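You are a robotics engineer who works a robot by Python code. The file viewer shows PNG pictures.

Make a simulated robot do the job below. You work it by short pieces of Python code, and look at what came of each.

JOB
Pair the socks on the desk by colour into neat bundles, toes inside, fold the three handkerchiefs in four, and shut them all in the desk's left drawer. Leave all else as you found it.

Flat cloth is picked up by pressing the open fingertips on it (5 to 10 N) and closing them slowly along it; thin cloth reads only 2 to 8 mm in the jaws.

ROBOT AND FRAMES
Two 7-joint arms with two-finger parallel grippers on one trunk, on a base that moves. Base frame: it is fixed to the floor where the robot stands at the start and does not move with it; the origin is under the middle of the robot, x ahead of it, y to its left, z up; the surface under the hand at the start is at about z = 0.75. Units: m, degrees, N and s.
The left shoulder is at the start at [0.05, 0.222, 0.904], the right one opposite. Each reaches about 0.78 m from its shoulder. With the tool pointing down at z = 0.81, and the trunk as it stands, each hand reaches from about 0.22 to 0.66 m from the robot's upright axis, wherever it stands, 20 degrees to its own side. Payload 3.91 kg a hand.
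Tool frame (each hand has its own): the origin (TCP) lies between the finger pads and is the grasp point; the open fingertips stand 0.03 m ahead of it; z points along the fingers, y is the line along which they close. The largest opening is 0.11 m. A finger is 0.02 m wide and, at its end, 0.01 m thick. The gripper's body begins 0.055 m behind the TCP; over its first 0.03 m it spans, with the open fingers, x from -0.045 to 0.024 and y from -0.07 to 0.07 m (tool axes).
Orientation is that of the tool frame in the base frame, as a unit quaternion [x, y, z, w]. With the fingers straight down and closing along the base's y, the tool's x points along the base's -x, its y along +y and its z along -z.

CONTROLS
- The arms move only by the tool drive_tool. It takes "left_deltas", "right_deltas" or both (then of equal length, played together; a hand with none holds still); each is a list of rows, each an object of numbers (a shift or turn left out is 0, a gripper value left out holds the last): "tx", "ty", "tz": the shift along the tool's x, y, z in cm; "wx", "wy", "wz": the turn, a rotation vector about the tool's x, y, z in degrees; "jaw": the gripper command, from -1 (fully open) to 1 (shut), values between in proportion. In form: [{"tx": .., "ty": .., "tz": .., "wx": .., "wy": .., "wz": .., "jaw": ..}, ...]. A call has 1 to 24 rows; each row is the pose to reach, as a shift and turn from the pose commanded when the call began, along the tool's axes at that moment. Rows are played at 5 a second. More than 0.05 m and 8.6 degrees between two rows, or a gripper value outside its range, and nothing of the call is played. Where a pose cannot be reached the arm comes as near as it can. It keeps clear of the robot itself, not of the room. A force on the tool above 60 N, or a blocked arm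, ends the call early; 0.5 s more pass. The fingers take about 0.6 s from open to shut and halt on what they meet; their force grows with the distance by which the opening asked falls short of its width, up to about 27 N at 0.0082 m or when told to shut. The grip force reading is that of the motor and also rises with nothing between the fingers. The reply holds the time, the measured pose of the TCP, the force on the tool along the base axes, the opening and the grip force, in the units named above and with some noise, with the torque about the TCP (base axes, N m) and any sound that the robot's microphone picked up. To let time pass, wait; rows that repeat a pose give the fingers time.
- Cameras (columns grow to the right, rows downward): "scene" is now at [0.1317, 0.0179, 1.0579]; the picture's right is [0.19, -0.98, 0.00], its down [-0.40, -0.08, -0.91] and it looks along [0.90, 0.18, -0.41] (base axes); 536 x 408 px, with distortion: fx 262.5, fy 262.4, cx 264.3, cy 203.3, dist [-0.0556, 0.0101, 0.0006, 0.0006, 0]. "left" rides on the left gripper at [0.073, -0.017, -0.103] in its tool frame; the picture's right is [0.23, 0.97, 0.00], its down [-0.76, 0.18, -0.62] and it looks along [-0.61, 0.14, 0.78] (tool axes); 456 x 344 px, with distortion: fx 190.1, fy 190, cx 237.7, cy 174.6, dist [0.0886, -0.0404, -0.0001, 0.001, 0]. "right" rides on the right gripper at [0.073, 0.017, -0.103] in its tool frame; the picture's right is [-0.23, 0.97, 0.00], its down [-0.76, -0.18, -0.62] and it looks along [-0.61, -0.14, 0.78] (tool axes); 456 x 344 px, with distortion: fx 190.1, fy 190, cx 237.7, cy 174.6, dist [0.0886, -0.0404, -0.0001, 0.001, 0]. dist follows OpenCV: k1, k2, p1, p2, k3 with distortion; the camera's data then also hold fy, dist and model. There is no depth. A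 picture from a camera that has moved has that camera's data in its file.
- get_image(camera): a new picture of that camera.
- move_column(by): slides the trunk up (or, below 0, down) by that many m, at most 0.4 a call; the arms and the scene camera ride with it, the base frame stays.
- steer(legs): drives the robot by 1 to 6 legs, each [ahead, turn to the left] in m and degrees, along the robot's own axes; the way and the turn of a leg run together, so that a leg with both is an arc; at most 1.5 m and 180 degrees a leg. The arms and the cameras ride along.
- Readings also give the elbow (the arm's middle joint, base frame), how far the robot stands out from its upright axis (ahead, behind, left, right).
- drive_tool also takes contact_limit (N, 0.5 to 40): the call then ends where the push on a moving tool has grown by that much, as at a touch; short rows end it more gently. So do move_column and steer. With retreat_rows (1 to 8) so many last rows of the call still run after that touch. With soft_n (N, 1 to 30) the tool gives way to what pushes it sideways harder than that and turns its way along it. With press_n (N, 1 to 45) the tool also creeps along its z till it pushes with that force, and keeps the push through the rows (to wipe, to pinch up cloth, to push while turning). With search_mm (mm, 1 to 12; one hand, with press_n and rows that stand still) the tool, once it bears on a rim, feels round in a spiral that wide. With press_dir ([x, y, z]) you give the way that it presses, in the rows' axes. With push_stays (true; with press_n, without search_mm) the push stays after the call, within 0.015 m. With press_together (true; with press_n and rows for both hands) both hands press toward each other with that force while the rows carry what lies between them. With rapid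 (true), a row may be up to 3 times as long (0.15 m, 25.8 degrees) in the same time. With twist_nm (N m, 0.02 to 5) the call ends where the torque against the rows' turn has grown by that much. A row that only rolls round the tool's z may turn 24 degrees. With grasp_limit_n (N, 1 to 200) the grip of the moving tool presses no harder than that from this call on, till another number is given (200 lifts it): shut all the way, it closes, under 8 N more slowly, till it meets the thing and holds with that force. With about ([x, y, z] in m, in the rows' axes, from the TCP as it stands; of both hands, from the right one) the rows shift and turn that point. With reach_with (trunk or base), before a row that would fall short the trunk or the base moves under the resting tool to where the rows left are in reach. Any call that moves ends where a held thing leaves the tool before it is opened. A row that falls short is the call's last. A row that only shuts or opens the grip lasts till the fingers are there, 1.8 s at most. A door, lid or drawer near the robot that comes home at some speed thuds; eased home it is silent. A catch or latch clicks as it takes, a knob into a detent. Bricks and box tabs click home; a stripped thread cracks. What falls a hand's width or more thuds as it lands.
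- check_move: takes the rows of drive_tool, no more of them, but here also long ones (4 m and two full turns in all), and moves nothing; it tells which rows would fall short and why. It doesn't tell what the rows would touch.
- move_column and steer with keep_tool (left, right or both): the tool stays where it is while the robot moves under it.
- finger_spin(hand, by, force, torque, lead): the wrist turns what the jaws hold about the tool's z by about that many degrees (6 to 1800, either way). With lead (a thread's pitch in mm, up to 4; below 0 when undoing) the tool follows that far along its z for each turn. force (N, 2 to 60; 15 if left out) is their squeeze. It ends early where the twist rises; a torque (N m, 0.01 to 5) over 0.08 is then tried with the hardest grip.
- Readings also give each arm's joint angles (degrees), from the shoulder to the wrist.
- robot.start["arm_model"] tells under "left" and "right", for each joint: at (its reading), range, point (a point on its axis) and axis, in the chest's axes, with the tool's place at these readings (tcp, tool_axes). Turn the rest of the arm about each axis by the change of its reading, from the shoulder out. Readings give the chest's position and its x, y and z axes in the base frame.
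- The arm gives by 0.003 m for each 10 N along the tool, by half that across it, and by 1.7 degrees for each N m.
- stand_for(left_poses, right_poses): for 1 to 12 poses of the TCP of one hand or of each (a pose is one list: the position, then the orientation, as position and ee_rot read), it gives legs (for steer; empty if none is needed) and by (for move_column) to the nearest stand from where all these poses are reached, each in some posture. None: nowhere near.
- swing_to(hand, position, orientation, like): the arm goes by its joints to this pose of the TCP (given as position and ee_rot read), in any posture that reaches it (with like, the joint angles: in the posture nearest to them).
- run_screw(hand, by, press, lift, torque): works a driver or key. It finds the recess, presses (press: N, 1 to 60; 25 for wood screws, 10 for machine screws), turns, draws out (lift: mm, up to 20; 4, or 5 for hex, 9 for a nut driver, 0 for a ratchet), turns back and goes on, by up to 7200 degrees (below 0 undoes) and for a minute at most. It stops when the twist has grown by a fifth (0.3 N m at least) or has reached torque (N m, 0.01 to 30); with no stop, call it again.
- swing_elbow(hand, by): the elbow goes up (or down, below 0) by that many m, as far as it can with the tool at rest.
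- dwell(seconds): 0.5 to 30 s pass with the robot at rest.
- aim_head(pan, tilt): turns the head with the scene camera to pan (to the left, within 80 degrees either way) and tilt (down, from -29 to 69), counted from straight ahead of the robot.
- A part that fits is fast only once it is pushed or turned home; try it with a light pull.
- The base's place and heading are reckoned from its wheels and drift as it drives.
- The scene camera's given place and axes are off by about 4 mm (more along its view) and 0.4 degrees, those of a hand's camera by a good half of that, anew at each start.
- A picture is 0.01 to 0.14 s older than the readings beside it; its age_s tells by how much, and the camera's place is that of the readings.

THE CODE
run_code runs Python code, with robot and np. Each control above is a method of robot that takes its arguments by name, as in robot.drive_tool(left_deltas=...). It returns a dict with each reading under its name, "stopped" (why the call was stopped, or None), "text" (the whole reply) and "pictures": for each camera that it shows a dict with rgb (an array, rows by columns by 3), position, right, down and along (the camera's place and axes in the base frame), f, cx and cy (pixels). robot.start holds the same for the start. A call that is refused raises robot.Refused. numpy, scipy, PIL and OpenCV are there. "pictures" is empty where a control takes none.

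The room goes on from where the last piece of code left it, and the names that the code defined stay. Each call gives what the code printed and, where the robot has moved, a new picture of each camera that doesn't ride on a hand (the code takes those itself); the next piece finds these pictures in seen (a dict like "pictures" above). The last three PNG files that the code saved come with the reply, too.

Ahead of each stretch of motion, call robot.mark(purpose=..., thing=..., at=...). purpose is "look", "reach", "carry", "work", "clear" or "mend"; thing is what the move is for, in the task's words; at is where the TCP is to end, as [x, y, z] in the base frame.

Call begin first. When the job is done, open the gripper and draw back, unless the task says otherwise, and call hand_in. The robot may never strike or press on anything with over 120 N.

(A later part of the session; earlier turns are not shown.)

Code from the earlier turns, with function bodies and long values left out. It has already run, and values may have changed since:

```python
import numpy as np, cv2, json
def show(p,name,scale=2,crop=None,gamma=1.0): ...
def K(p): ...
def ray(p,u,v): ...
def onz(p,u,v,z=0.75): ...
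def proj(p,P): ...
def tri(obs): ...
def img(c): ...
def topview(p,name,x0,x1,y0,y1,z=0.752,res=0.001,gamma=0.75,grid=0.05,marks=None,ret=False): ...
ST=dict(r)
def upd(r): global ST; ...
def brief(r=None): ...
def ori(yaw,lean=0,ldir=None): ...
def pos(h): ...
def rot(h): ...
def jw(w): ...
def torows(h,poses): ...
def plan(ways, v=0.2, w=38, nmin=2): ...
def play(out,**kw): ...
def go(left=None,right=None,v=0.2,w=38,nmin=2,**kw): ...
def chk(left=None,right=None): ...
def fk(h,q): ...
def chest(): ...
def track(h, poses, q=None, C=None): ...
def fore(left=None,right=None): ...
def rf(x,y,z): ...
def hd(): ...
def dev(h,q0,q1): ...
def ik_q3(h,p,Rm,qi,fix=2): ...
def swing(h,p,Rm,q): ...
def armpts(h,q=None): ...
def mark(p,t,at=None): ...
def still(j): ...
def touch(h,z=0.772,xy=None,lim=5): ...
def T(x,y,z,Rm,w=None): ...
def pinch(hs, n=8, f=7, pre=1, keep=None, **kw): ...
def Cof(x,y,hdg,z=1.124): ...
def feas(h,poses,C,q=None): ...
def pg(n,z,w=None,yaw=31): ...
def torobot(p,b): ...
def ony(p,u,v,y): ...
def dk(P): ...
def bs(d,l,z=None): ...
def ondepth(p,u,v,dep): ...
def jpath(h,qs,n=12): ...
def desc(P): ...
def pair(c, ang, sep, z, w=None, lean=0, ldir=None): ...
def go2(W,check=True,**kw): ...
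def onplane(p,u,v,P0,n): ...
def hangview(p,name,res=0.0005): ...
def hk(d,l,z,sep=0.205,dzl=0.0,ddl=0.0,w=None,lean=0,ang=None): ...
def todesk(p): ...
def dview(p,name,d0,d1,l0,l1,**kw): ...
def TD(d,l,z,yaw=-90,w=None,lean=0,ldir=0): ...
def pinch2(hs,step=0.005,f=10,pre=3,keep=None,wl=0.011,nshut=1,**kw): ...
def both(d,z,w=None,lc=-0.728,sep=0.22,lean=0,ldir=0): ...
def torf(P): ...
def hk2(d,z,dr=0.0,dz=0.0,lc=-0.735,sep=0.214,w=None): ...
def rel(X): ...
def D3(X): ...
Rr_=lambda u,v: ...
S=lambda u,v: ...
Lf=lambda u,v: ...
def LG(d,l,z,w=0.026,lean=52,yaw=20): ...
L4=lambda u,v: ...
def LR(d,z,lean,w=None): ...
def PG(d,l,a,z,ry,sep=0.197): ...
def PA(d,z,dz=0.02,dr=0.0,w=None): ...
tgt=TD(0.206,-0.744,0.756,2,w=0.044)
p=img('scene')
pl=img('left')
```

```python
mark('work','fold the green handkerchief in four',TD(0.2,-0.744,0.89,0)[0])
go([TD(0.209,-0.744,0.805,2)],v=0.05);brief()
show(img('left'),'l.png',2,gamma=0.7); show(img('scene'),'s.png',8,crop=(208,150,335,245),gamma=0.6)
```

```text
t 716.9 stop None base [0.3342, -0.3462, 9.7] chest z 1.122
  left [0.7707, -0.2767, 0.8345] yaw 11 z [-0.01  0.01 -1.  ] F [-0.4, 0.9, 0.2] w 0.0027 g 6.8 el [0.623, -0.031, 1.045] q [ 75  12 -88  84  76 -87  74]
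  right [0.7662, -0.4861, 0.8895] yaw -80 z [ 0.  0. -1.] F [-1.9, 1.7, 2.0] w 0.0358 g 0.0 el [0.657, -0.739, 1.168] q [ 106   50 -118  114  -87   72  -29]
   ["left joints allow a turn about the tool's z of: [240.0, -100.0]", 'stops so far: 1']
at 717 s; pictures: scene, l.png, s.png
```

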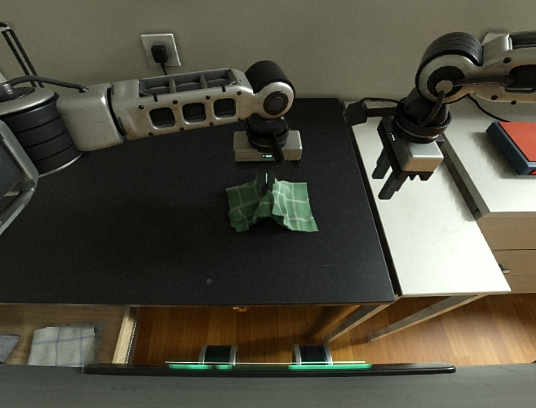

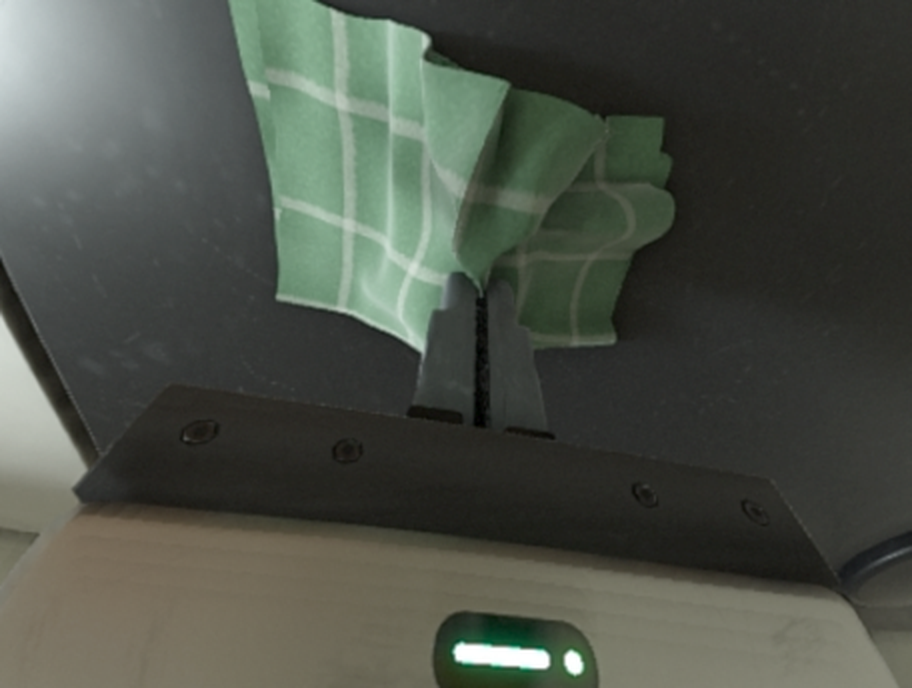

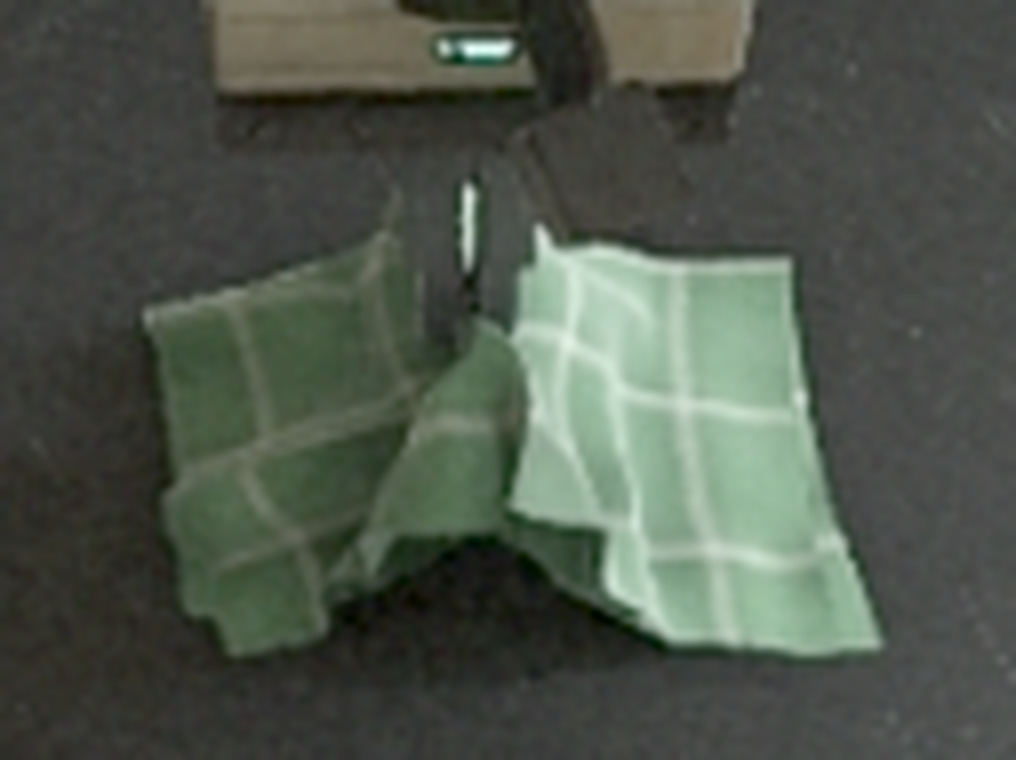

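```python
go([TD(0.205,-0.744,0.85,2),TD(0.195,-0.744,0.89,0)],v=0.07);brief()
show(img('left'),'l.png',2,gamma=0.7); show(img('scene'),'s.png',7,crop=(208,120,335,250),gamma=0.55)
```

```text
t 719.0 stop None base [0.3342, -0.3462, 9.7] chest z 1.1221
  left [0.7562, -0.2783, 0.9202] yaw 10 z [ 0.  0. -1.] F [-0.6, -0.2, -0.8] w 0.0027 g 6.2 el [0.627, -0.021, 1.086] q [ 82  14 -83  92  83 -95  78]
  right [0.7661, -0.486, 0.8895] yaw -80 z [ 0.  0. -1.] F [-1.8, 1.8, 2.0] w 0.0358 g 0.1 el [0.657, -0.739, 1.168] q [ 106   50 -118  114  -87   72  -29]
   ["left joints allow a turn about the tool's z of: [250.0, -100.0]", 'stops so far: 1']
at 719 s; pictures: scene, l.png, s.png
```

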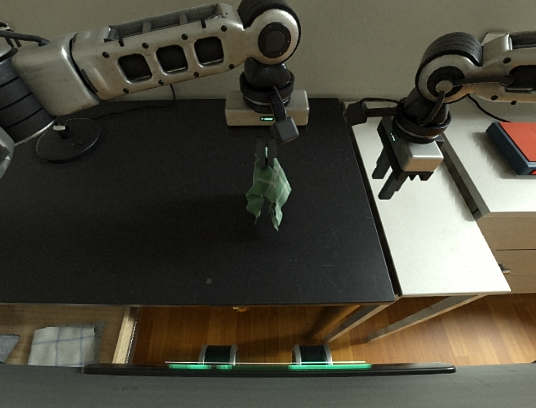

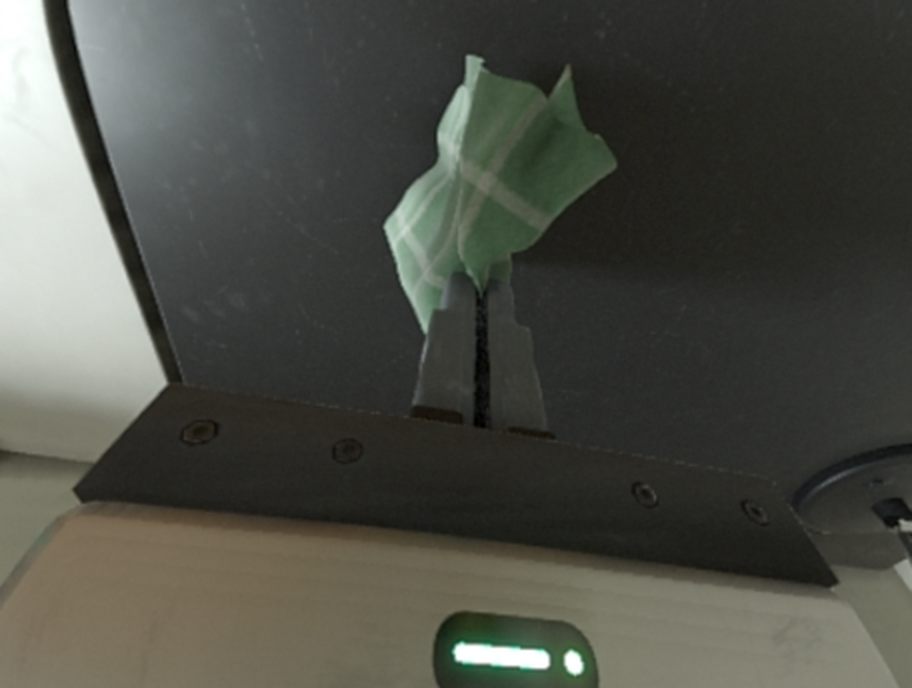

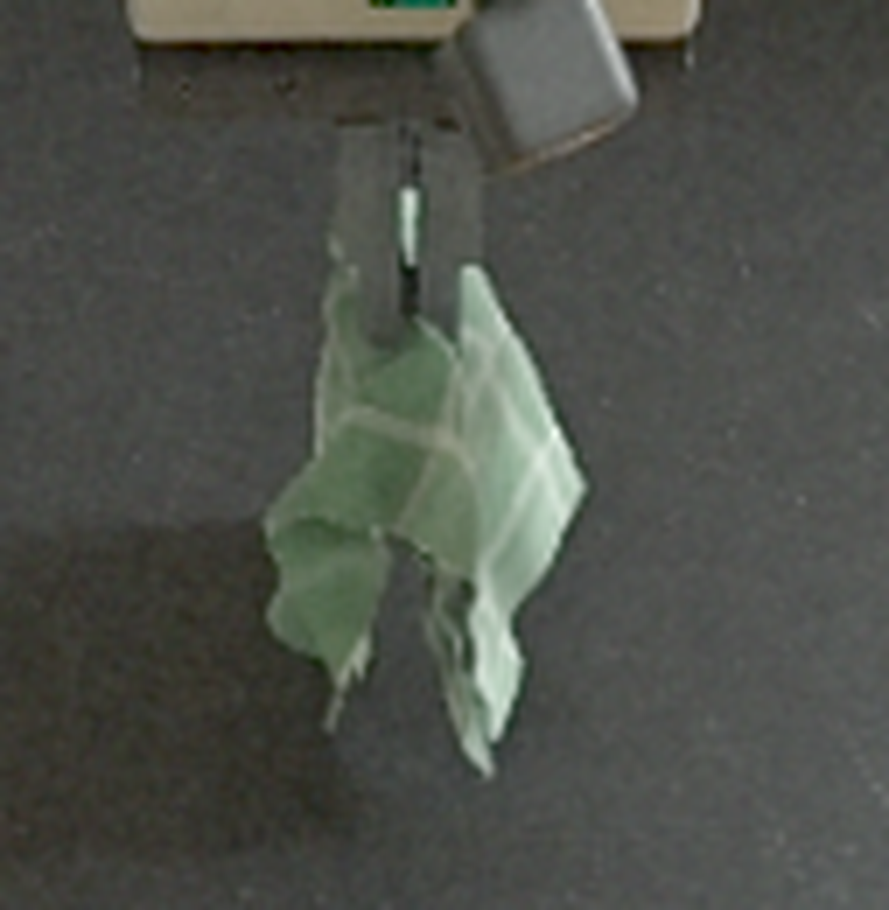

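```python
mark('carry','green handkerchief to the left drawer',TD(0.11,-0.49,0.89,36)[0])
upd(robot.steer(legs=[[0,36]]))
upd(robot.aim_head(pan=28,tilt=62))
brief()
p=img('scene');show(p,'s.png',4,crop=(90,60,410,280),gamma=0.7); show(img('left'),'l.png',2,gamma=0.8)
dview(p,'d.png',-0.36,0.1,-0.6,-0.05,z=0.657)
```

```text
t 722.7 stop None base [0.3371, -0.3493, 45.4] chest z 1.1221
  left [0.6361, -0.0464, 0.9196] yaw 46 z [ 0.  0. -1.] F [-0.2, 0.2, 0.5] w 0.0027 g 6.8 el [0.381, 0.087, 1.086] q [ 82  14 -83  92  83 -95  77]
  right [0.7658, -0.2094, 0.8894] yaw -44 z [-0.  0. -1.] F [-1.0, 1.5, 1.3] w 0.0358 g 0.1 el [0.825, -0.479, 1.167] q [ 105   50 -117  114  -87   72  -29]
   ['stops so far: 1']
at 723 s; pictures: scene, s.png, l.png, d.png
```

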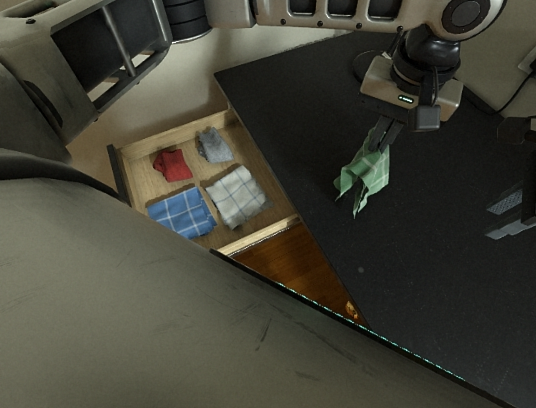

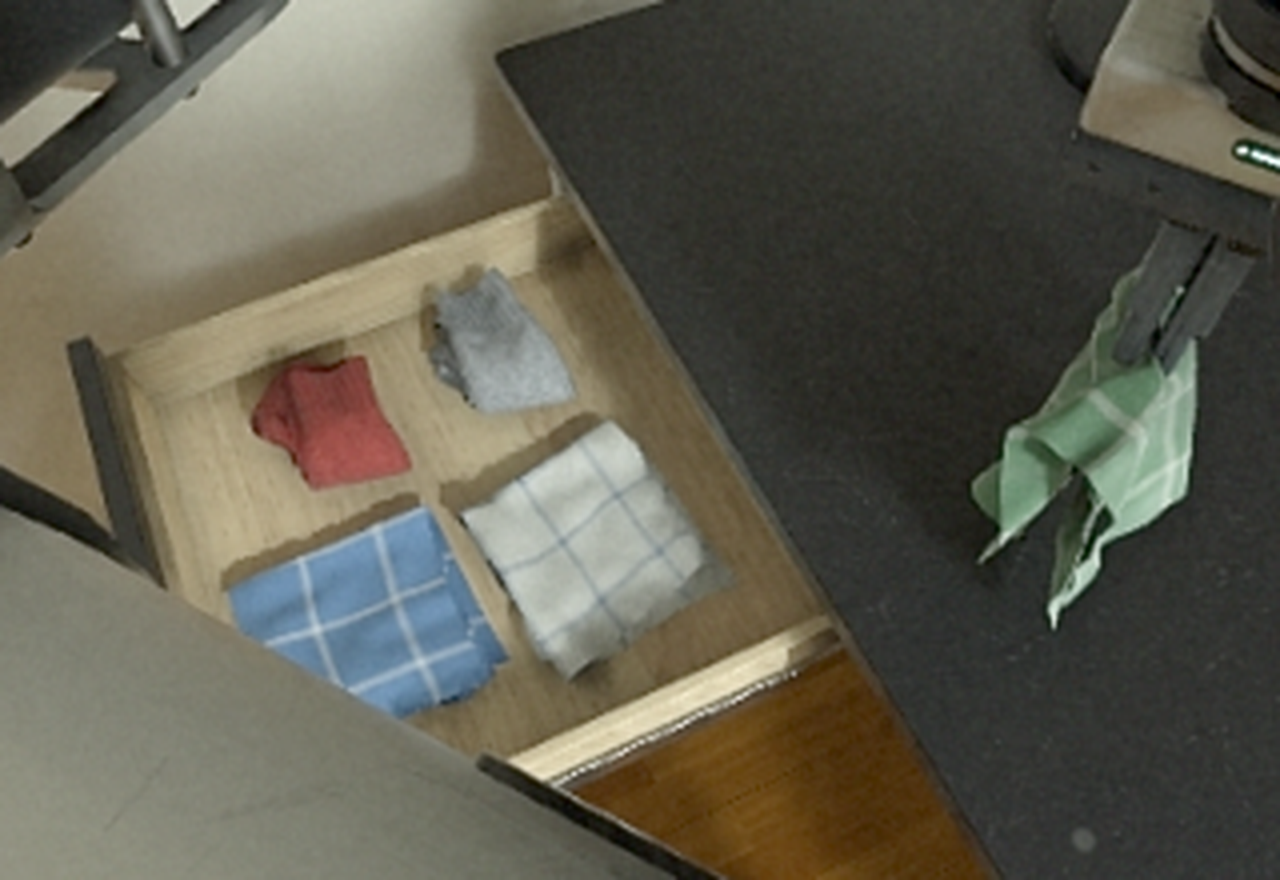

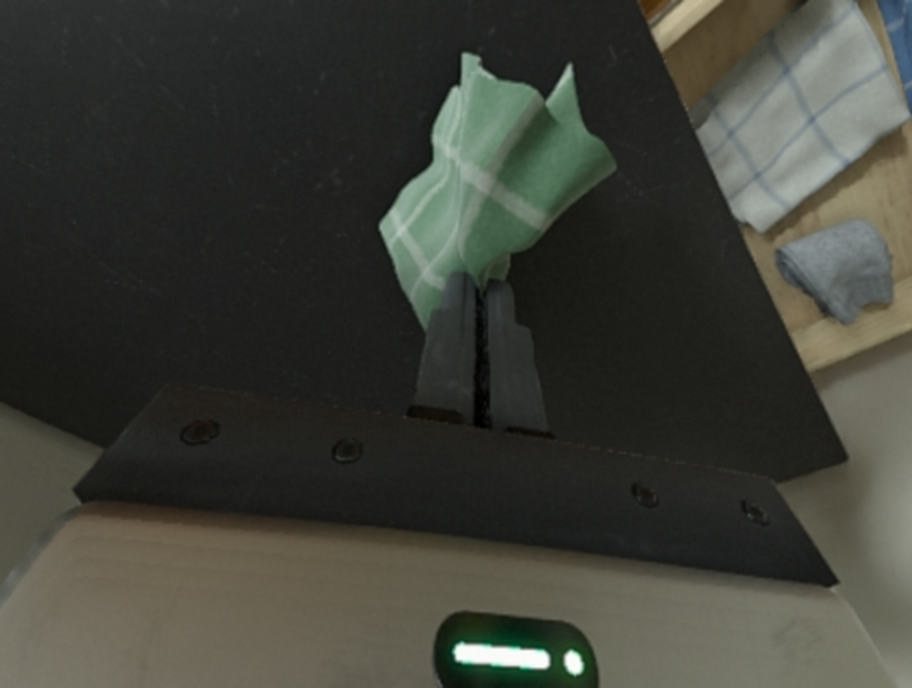

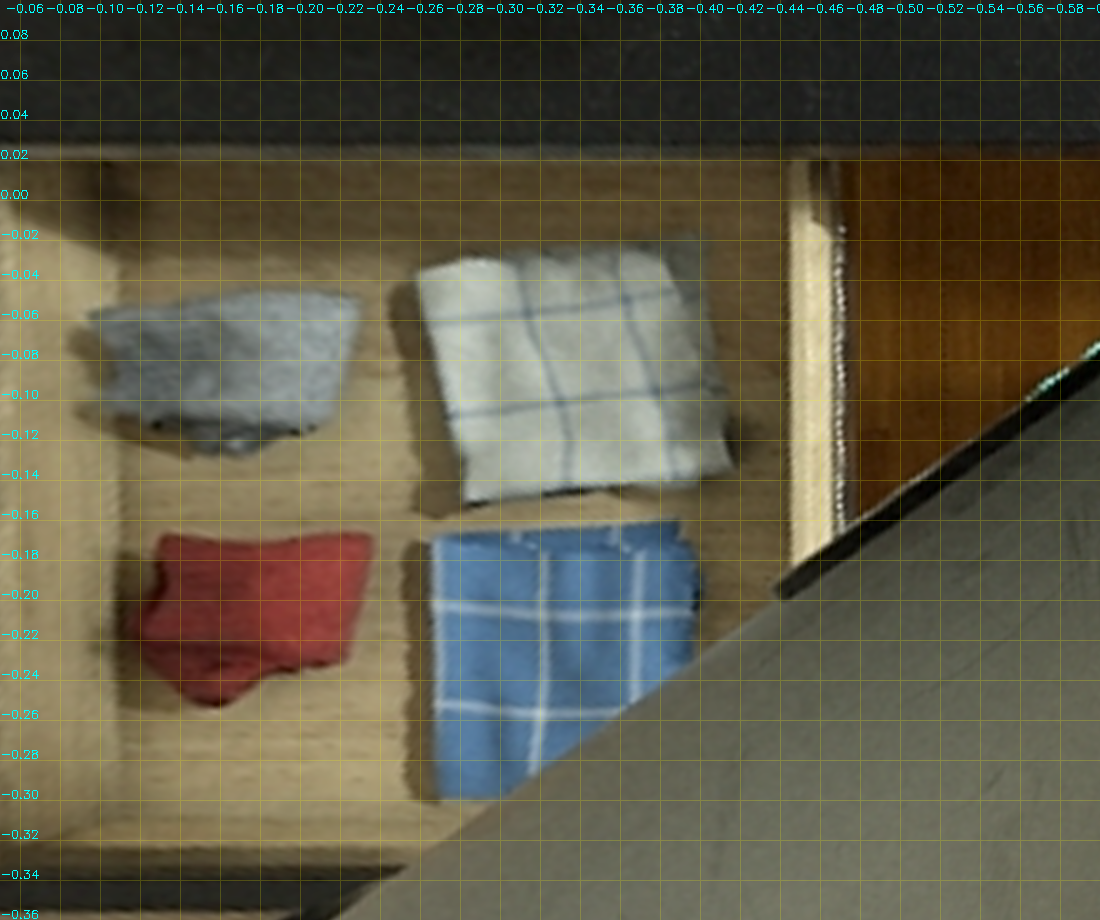

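```python
d0=-0.08
W=[TD(0.01,-0.505,0.888,17),TD(-0.068,-0.515,0.85,3),TD(d0,-0.505,0.80,0),TD(d0,-0.47,0.78,0),TD(d0,-0.425,0.765,0),TD(d0,-0.385,0.738,0),TD(d0,-0.345,0.704,0),TD(d0,-0.305,0.676,0)]
c=chk(W); fore(W)
if 'short' not in c['text']:
    mark('carry','green handkerchief into the left drawer',W[-1][0])
    go(W,v=0.1)
    brief()
    p=img('scene'); show(p,'s.png',6,crop=(130,100,310,260),gamma=0.7); pl=img('left'); show(pl,'l.png',2,gamma=0.7)
    dview(pl,'d.png',-0.2,0.02,-0.48,-0.2,z=0.665,res=0.0004,gamma=0.7)
```

```text
check: every row is in reach
left [ 0.619 -0.051  0.92 ] [ 82  16 -83  97  83 -95  77] el [0.37 0.09 1.08] e 0.000
left [ 0.514 -0.081  0.915] [ 80  29 -84 124  83 -96  73] el [0.31 0.12 1.08] e 0.000
left [ 0.445 -0.092  0.833] [ 71  38 -96 135  67 -89  63] el [0.26 0.13 1.04] e 0.000
left [0.427 0.007 0.783] [  69   53 -100  125   64  -76   40] el [0.18 0.13 1.05] e 0.000
left [0.41  0.106 0.706] [  65   56 -102  102   67  -62   18] el [0.16 0.12 1.04] e 0.000
t 729.0 stop None base [0.3371, -0.3493, 45.4] chest z 1.1222
  left [0.4102, 0.1052, 0.7063] yaw 10 z [ 0. -0. -1.] F [-0.5, -1.7, 2.4] w 0.0027 g 6.5 el [0.158, 0.123, 1.036] q [  63   56 -100  102   66  -62   18]
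  right [0.7658, -0.2094, 0.8894] yaw -44 z [-0.  0. -1.] F [-0.8, 2.1, 1.6] w 0.0358 g 0.0 el [0.825, -0.479, 1.167] q [ 105   50 -118  114  -87   72  -29]
   ["left joints allow a turn about the tool's z of: [190.0, -160.0]", 'stops so far: 1']
at 729 s; pictures: scene, s.png, l.png, d.png
```

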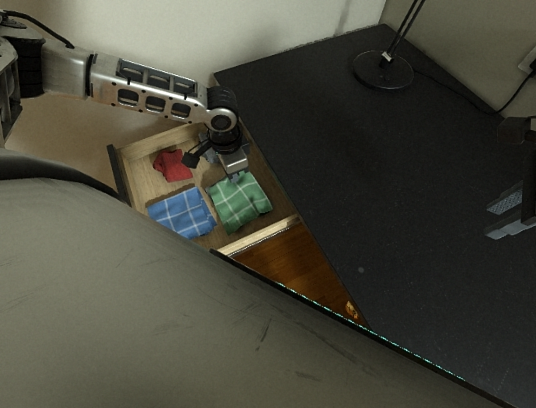

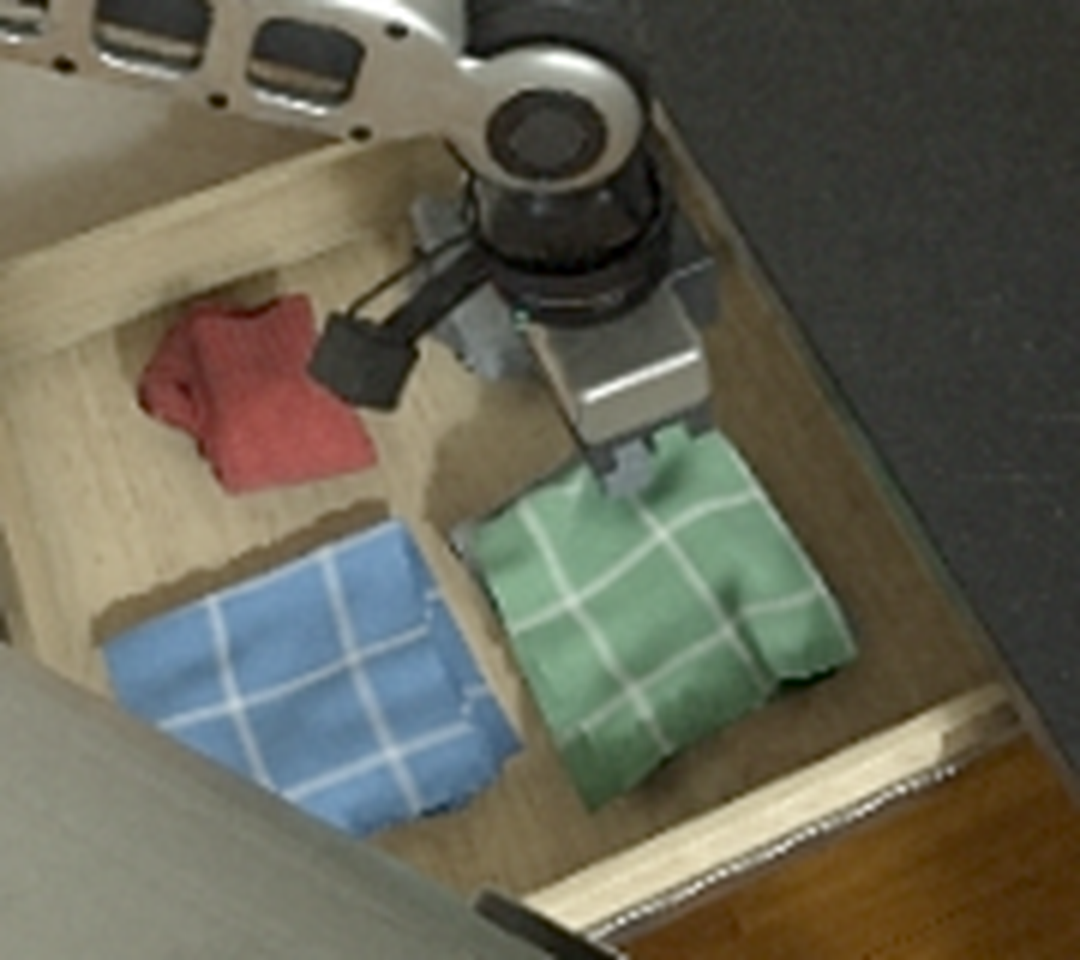

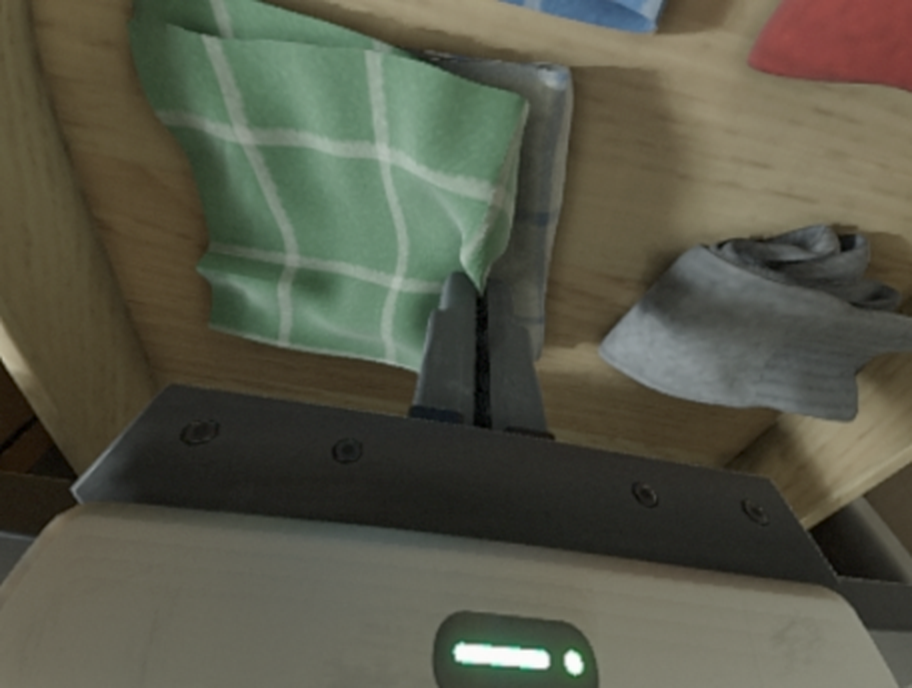

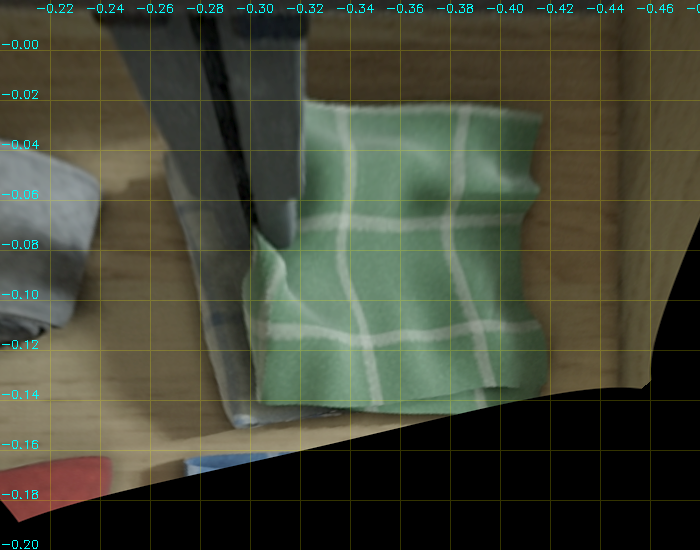

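```python
W=[TD(d0,-0.302,0.673,0,w=0.026),TD(d0,-0.27,0.671,0,w=0.026),TD(d0,-0.266,0.70,0,w=0.026),TD(-0.10,-0.25,0.78,0,w=0.026)]
c=chk(W)
mark('clear','green handkerchief',W[-1][0])
go(W[:1],nmin=3); go(W[1:],v=0.1)
brief()
p=img('scene'); show(p,'s.png',6,crop=(130,100,310,260),gamma=0.7); pl=img('left'); show(pl,'l.png',2.5,gamma=0.7)
dview(p,'d.png',-0.33,0.02,-0.48,-0.08,z=0.665,gamma=0.7)
```

```text
check: every row is in reach
t 732.0 stop None base [0.3371, -0.3493, 45.4] chest z 1.1221
  left [0.3807, 0.1571, 0.8108] yaw 10 z [-0.  0. -1.] F [0.8, 0.0, -0.6] w 0.0256 g 0.0 el [0.108, 0.12, 1.086] q [ 75  68 -95 108  78 -74   6]
  right [0.7658, -0.2094, 0.8894] yaw -44 z [-0.  0. -1.] F [-0.7, 2.2, 1.3] w 0.0358 g 0.1 el [0.825, -0.479, 1.167] q [ 106   50 -117  114  -87   72  -29]
   ["left joints allow a turn about the tool's z of: [180.0, -160.0]", 'stops so far: 1']
at 732 s; pictures: scene, s.png, l.png, d.png
```

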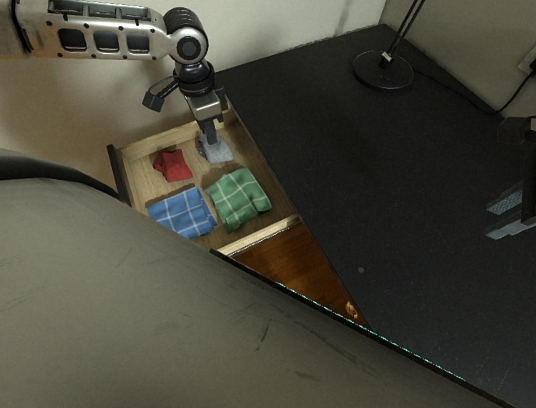

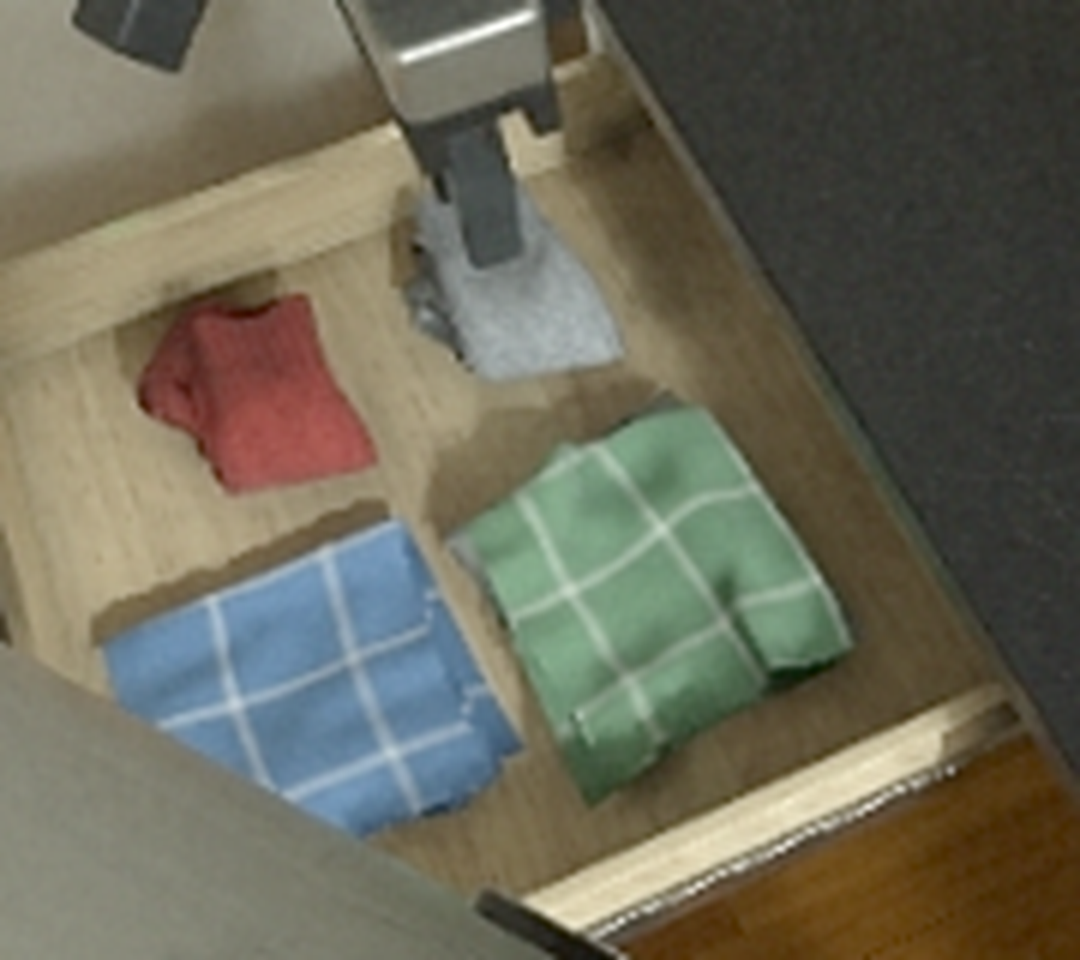

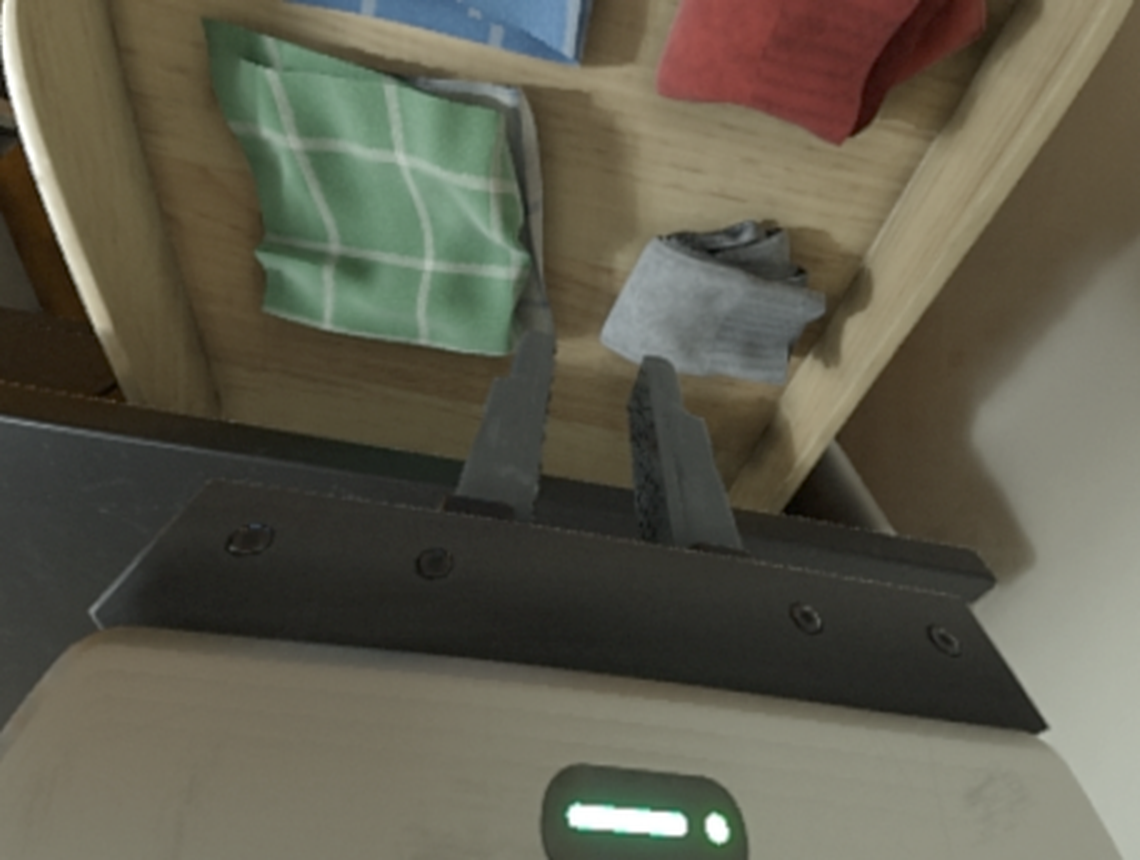

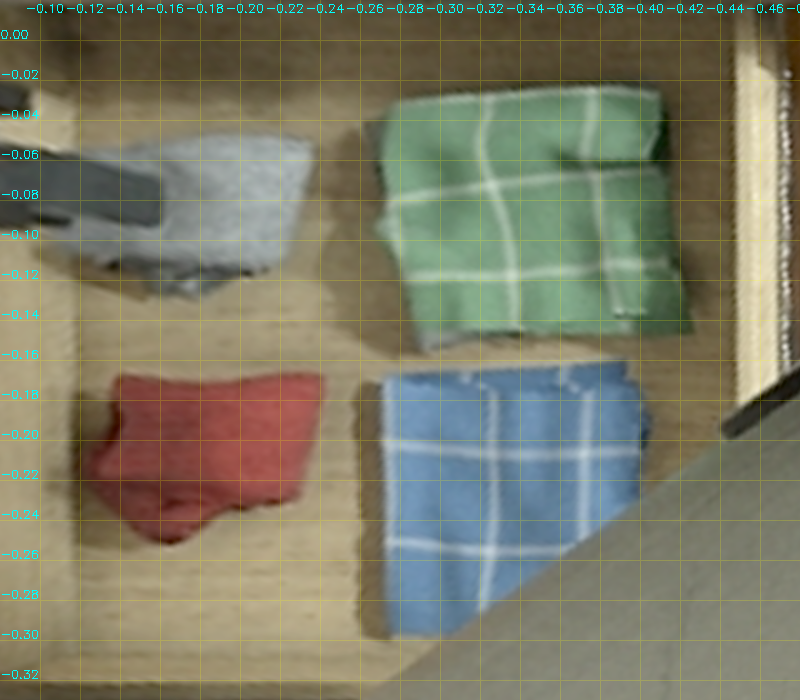

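```python
import inspect
brief()
ps=img('scene'); pl=img('left')
show(ps,'s.png',2)
show(pl,'l.png',2)
```

```text
t 732.0 stop None base [0.3371, -0.3493, 45.4] chest z 1.1221
  left [0.3807, 0.1571, 0.8108] yaw 10 z [-0.  0. -1.] F [0.8, 0.0, -0.6] w 0.0256 g 0.0 el [0.108, 0.12, 1.086] q [ 75  68 -95 108  78 -74   6]
  right [0.7658, -0.2094, 0.8894] yaw -44 z [-0.  0. -1.] F [-0.7, 2.2, 1.3] w 0.0358 g 0.1 el [0.825, -0.479, 1.167] q [ 106   50 -117  114  -87   72  -29]
   ["left joints allow a turn about the tool's z of: [180.0, -160.0]", 'stops so far: 1']
at 732 s; pictures: s.png, l.png
```

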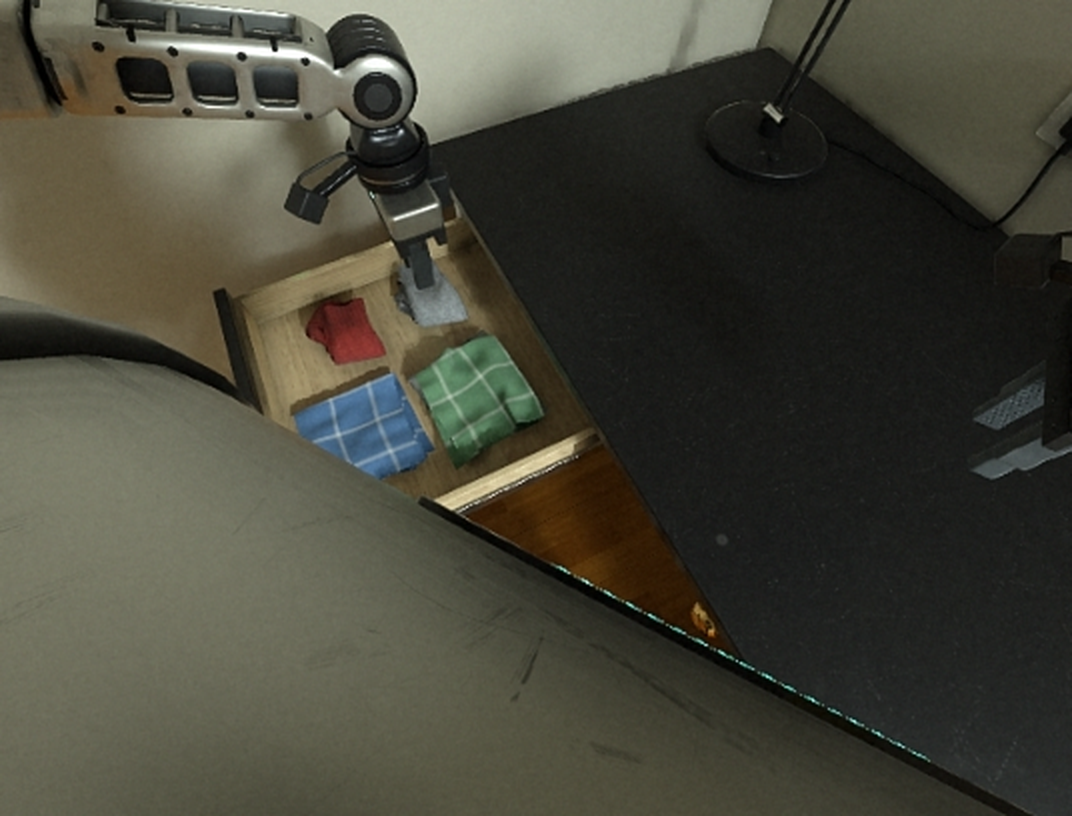

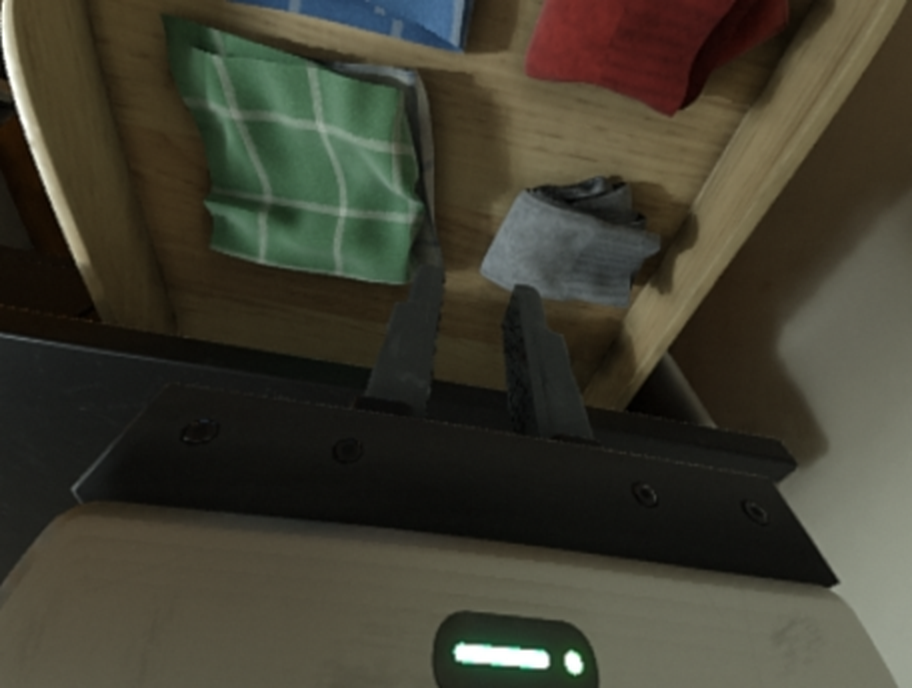

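```python
show(ps,'s.png',8,crop=(140,115,285,245),gamma=0.8)
show(pl,'l.png',6,crop=(225,0,410,170),gamma=0.7)
show(pl,'l2.png',6,crop=(70,0,240,160),gamma=0.7)
```

```text
at 732 s; pictures: s.png, l.png, l2.png
```

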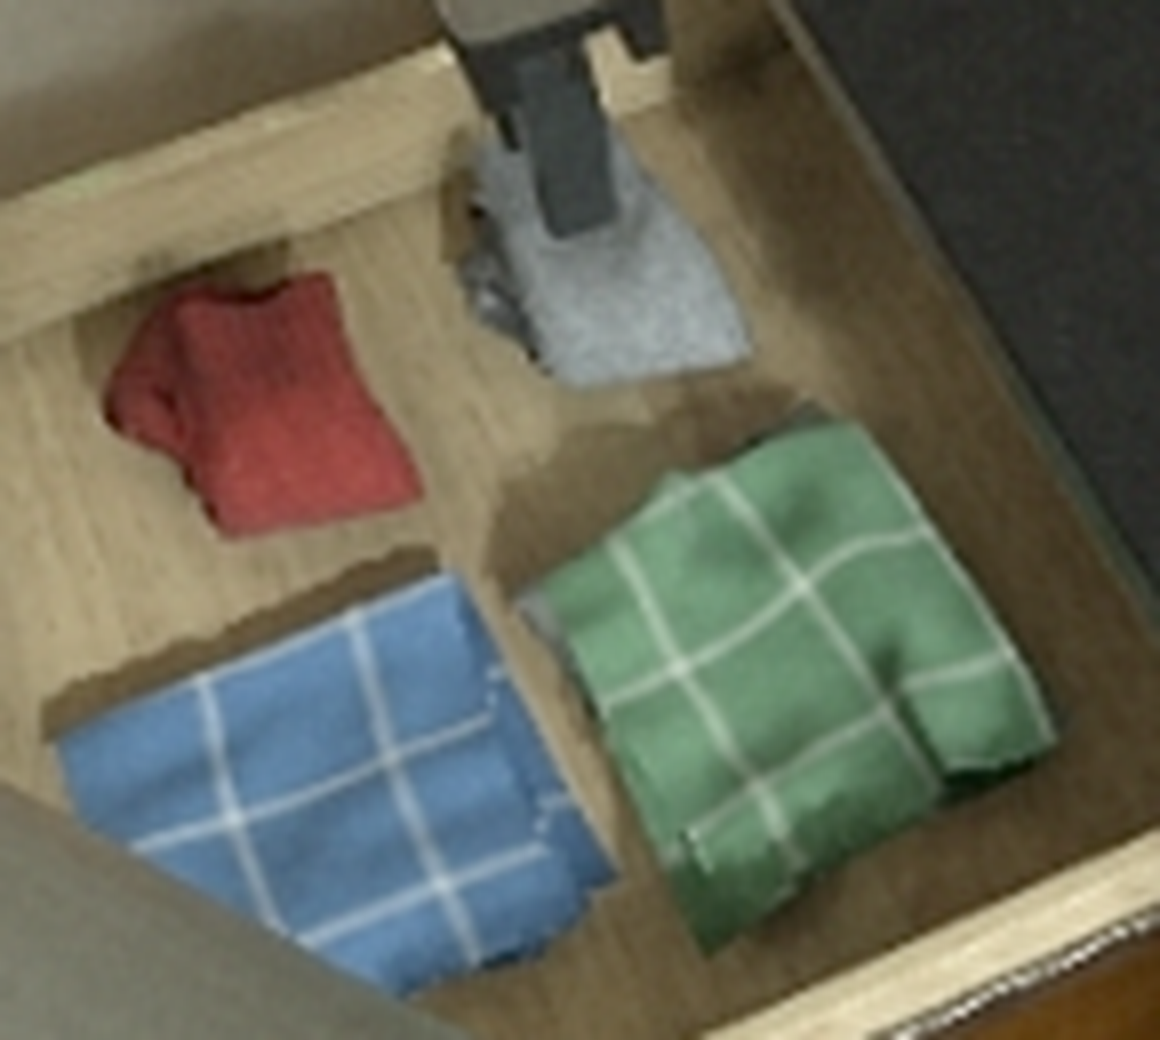

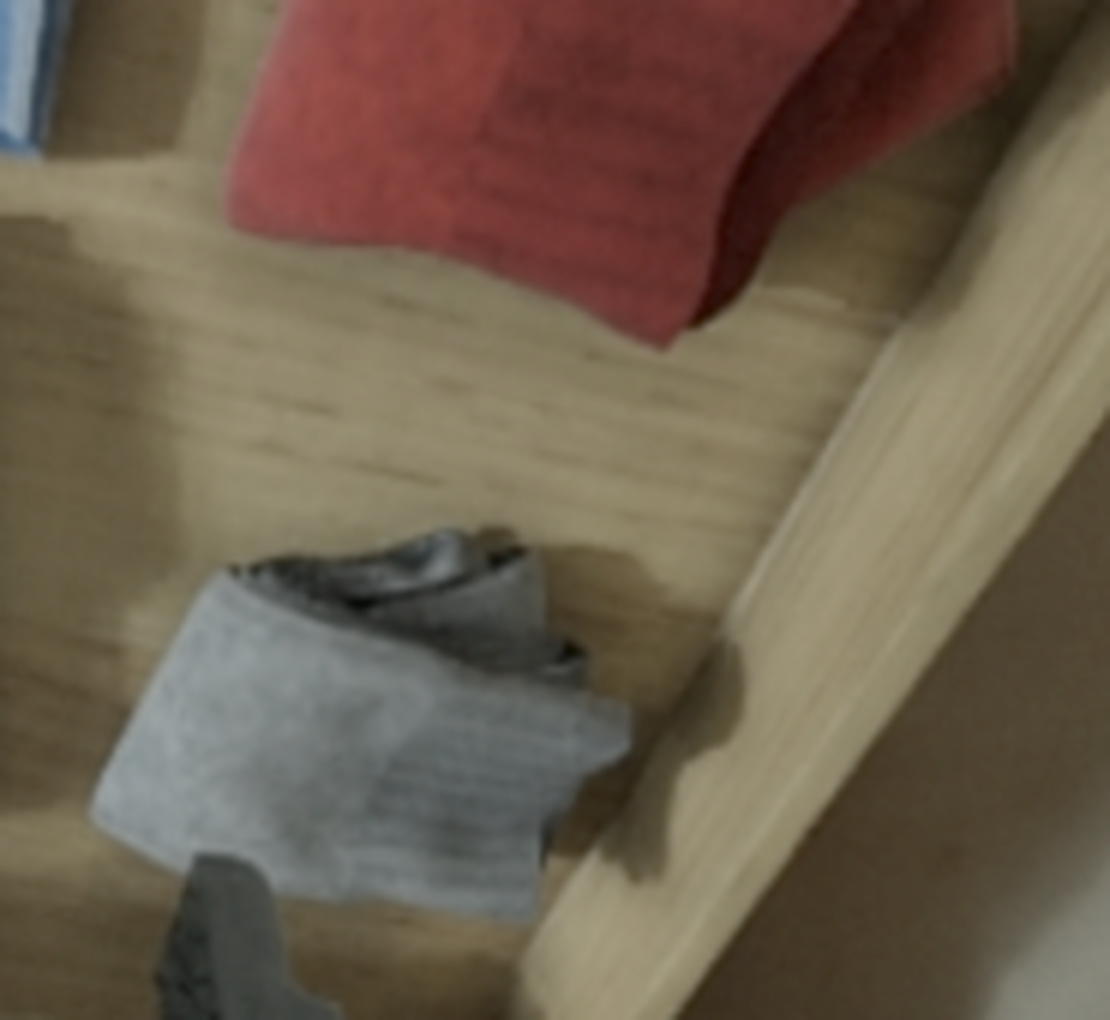

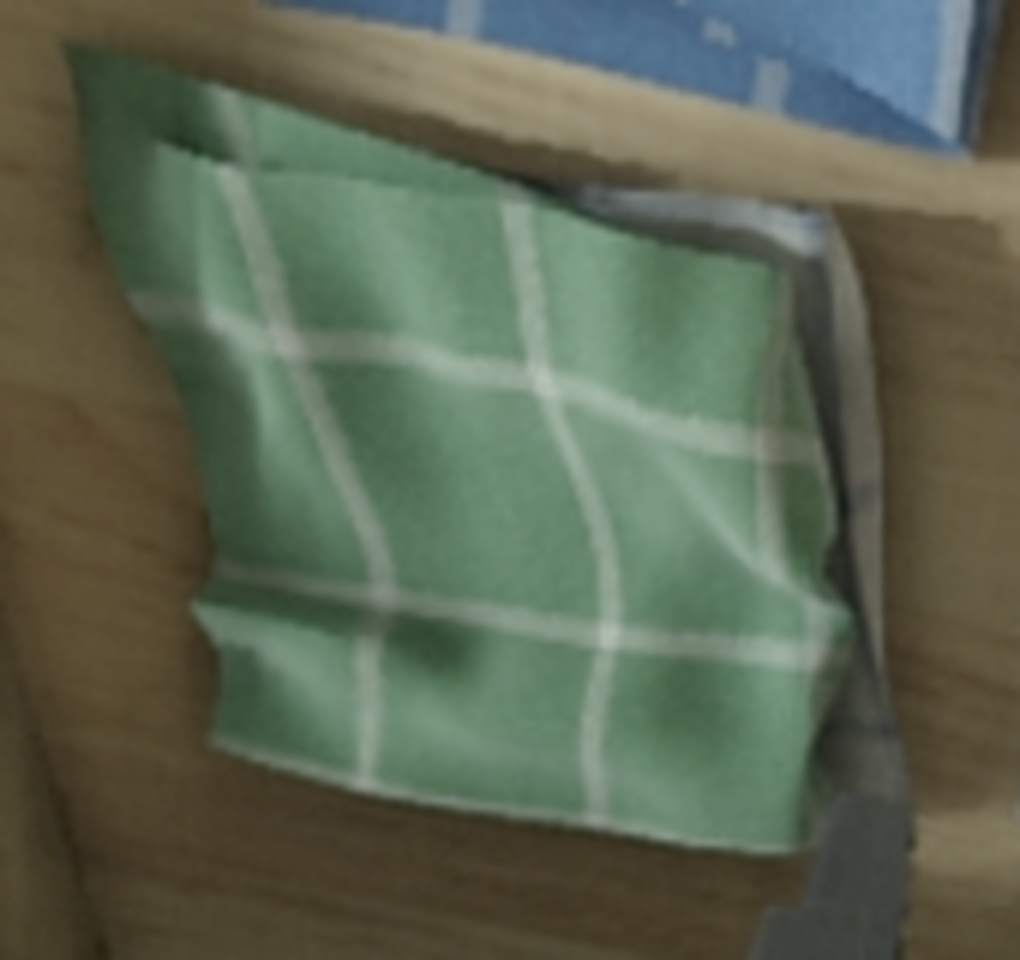

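```python
S=lambda u,v:(ps,140+u/8-0.5+0.0625,115+v/8-0.5+0.0625)
L2=lambda u,v:(pl,70+u/6-0.5,v/6-0.5)
L1=lambda u,v:(pl,225+u/6-0.5,v/6-0.5)
for n,a,b in [('g cross1',S(680,667),L2(542,380)),('g cross2',S(803,585),L2(608,637)),('g cross3',S(886,708),L2(384,598)),('g cross4',S(760,792),L2(285,345)),
  ('g corner in',S(860,425),L2(805,850)),('g corner r',S(1055,740),L2(210,742)),('g peak',S(670,475),L2(848,620)),('g corner',S(705,950),L2(65,42)),('g fold',S(945,765),L2(192,605)),
  ('red c1',S(422,495),L1(230,222)),('red cuff',S(330,272),L1(667,348)),('grey c',S(750,355),L1(93,815)),('grey c2',S(570,388),L1(225,572)),('grey cuff',S(485,140),L1(630,705))]:
    X,e=tri([a,b]);print(n,D3(X),np.round(e,4))
```

```text
g cross1 [-0.117 -0.34   0.671] [[ 0.2 -0.1]
 [-0.  -0.5]]
g cross2 [-0.073 -0.329  0.67 ] [[ 0. -0.]
 [ 0. -0.]]
g cross3 [-0.067 -0.375  0.662] [[-0.   0. ]
 [ 0.   0.1]]
g cross4 [-0.111 -0.386  0.666] [[ 0.3 -0.2]
 [-0.2 -1.1]]
g corner in [-0.033 -0.283  0.672] [[-0.1  0.2]
 [ 0.1  0.4]]
g corner r [-0.028 -0.411  0.67 ] [[-0.2  0.2]
 [ 0.2  0.5]]
g peak [-0.094 -0.28   0.682] [[ 0.5 -0.5]
 [-0.2 -1.7]]
g corner [-0.145 -0.42   0.654] [[ 0.1 -0. ]
 [-0.  -0.2]]
g fold [-0.061 -0.406  0.675] [[-0.   0. ]
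 [ 0.   0.1]]
red c1 [-0.166 -0.237  0.66 ] [[ 0.7 -0.3]
 [ 0.5 -2.3]]
red cuff [-0.166 -0.168  0.697] [[ 0.4 -0.2]
 [ 0.6 -1.4]]
grey c [-0.051 -0.234  0.663] [[ 0.2 -0.2]
 [-0.1 -0.5]]
grey c2 [-0.11  -0.22   0.663] [[ 0.1 -0.1]
 [ 0.  -0.3]]
grey cuff [-0.107 -0.141  0.697] [[-1.   1.3]
 [-0.   3.9]]
at 732 s; pictures: none, as the robot has not moved
```

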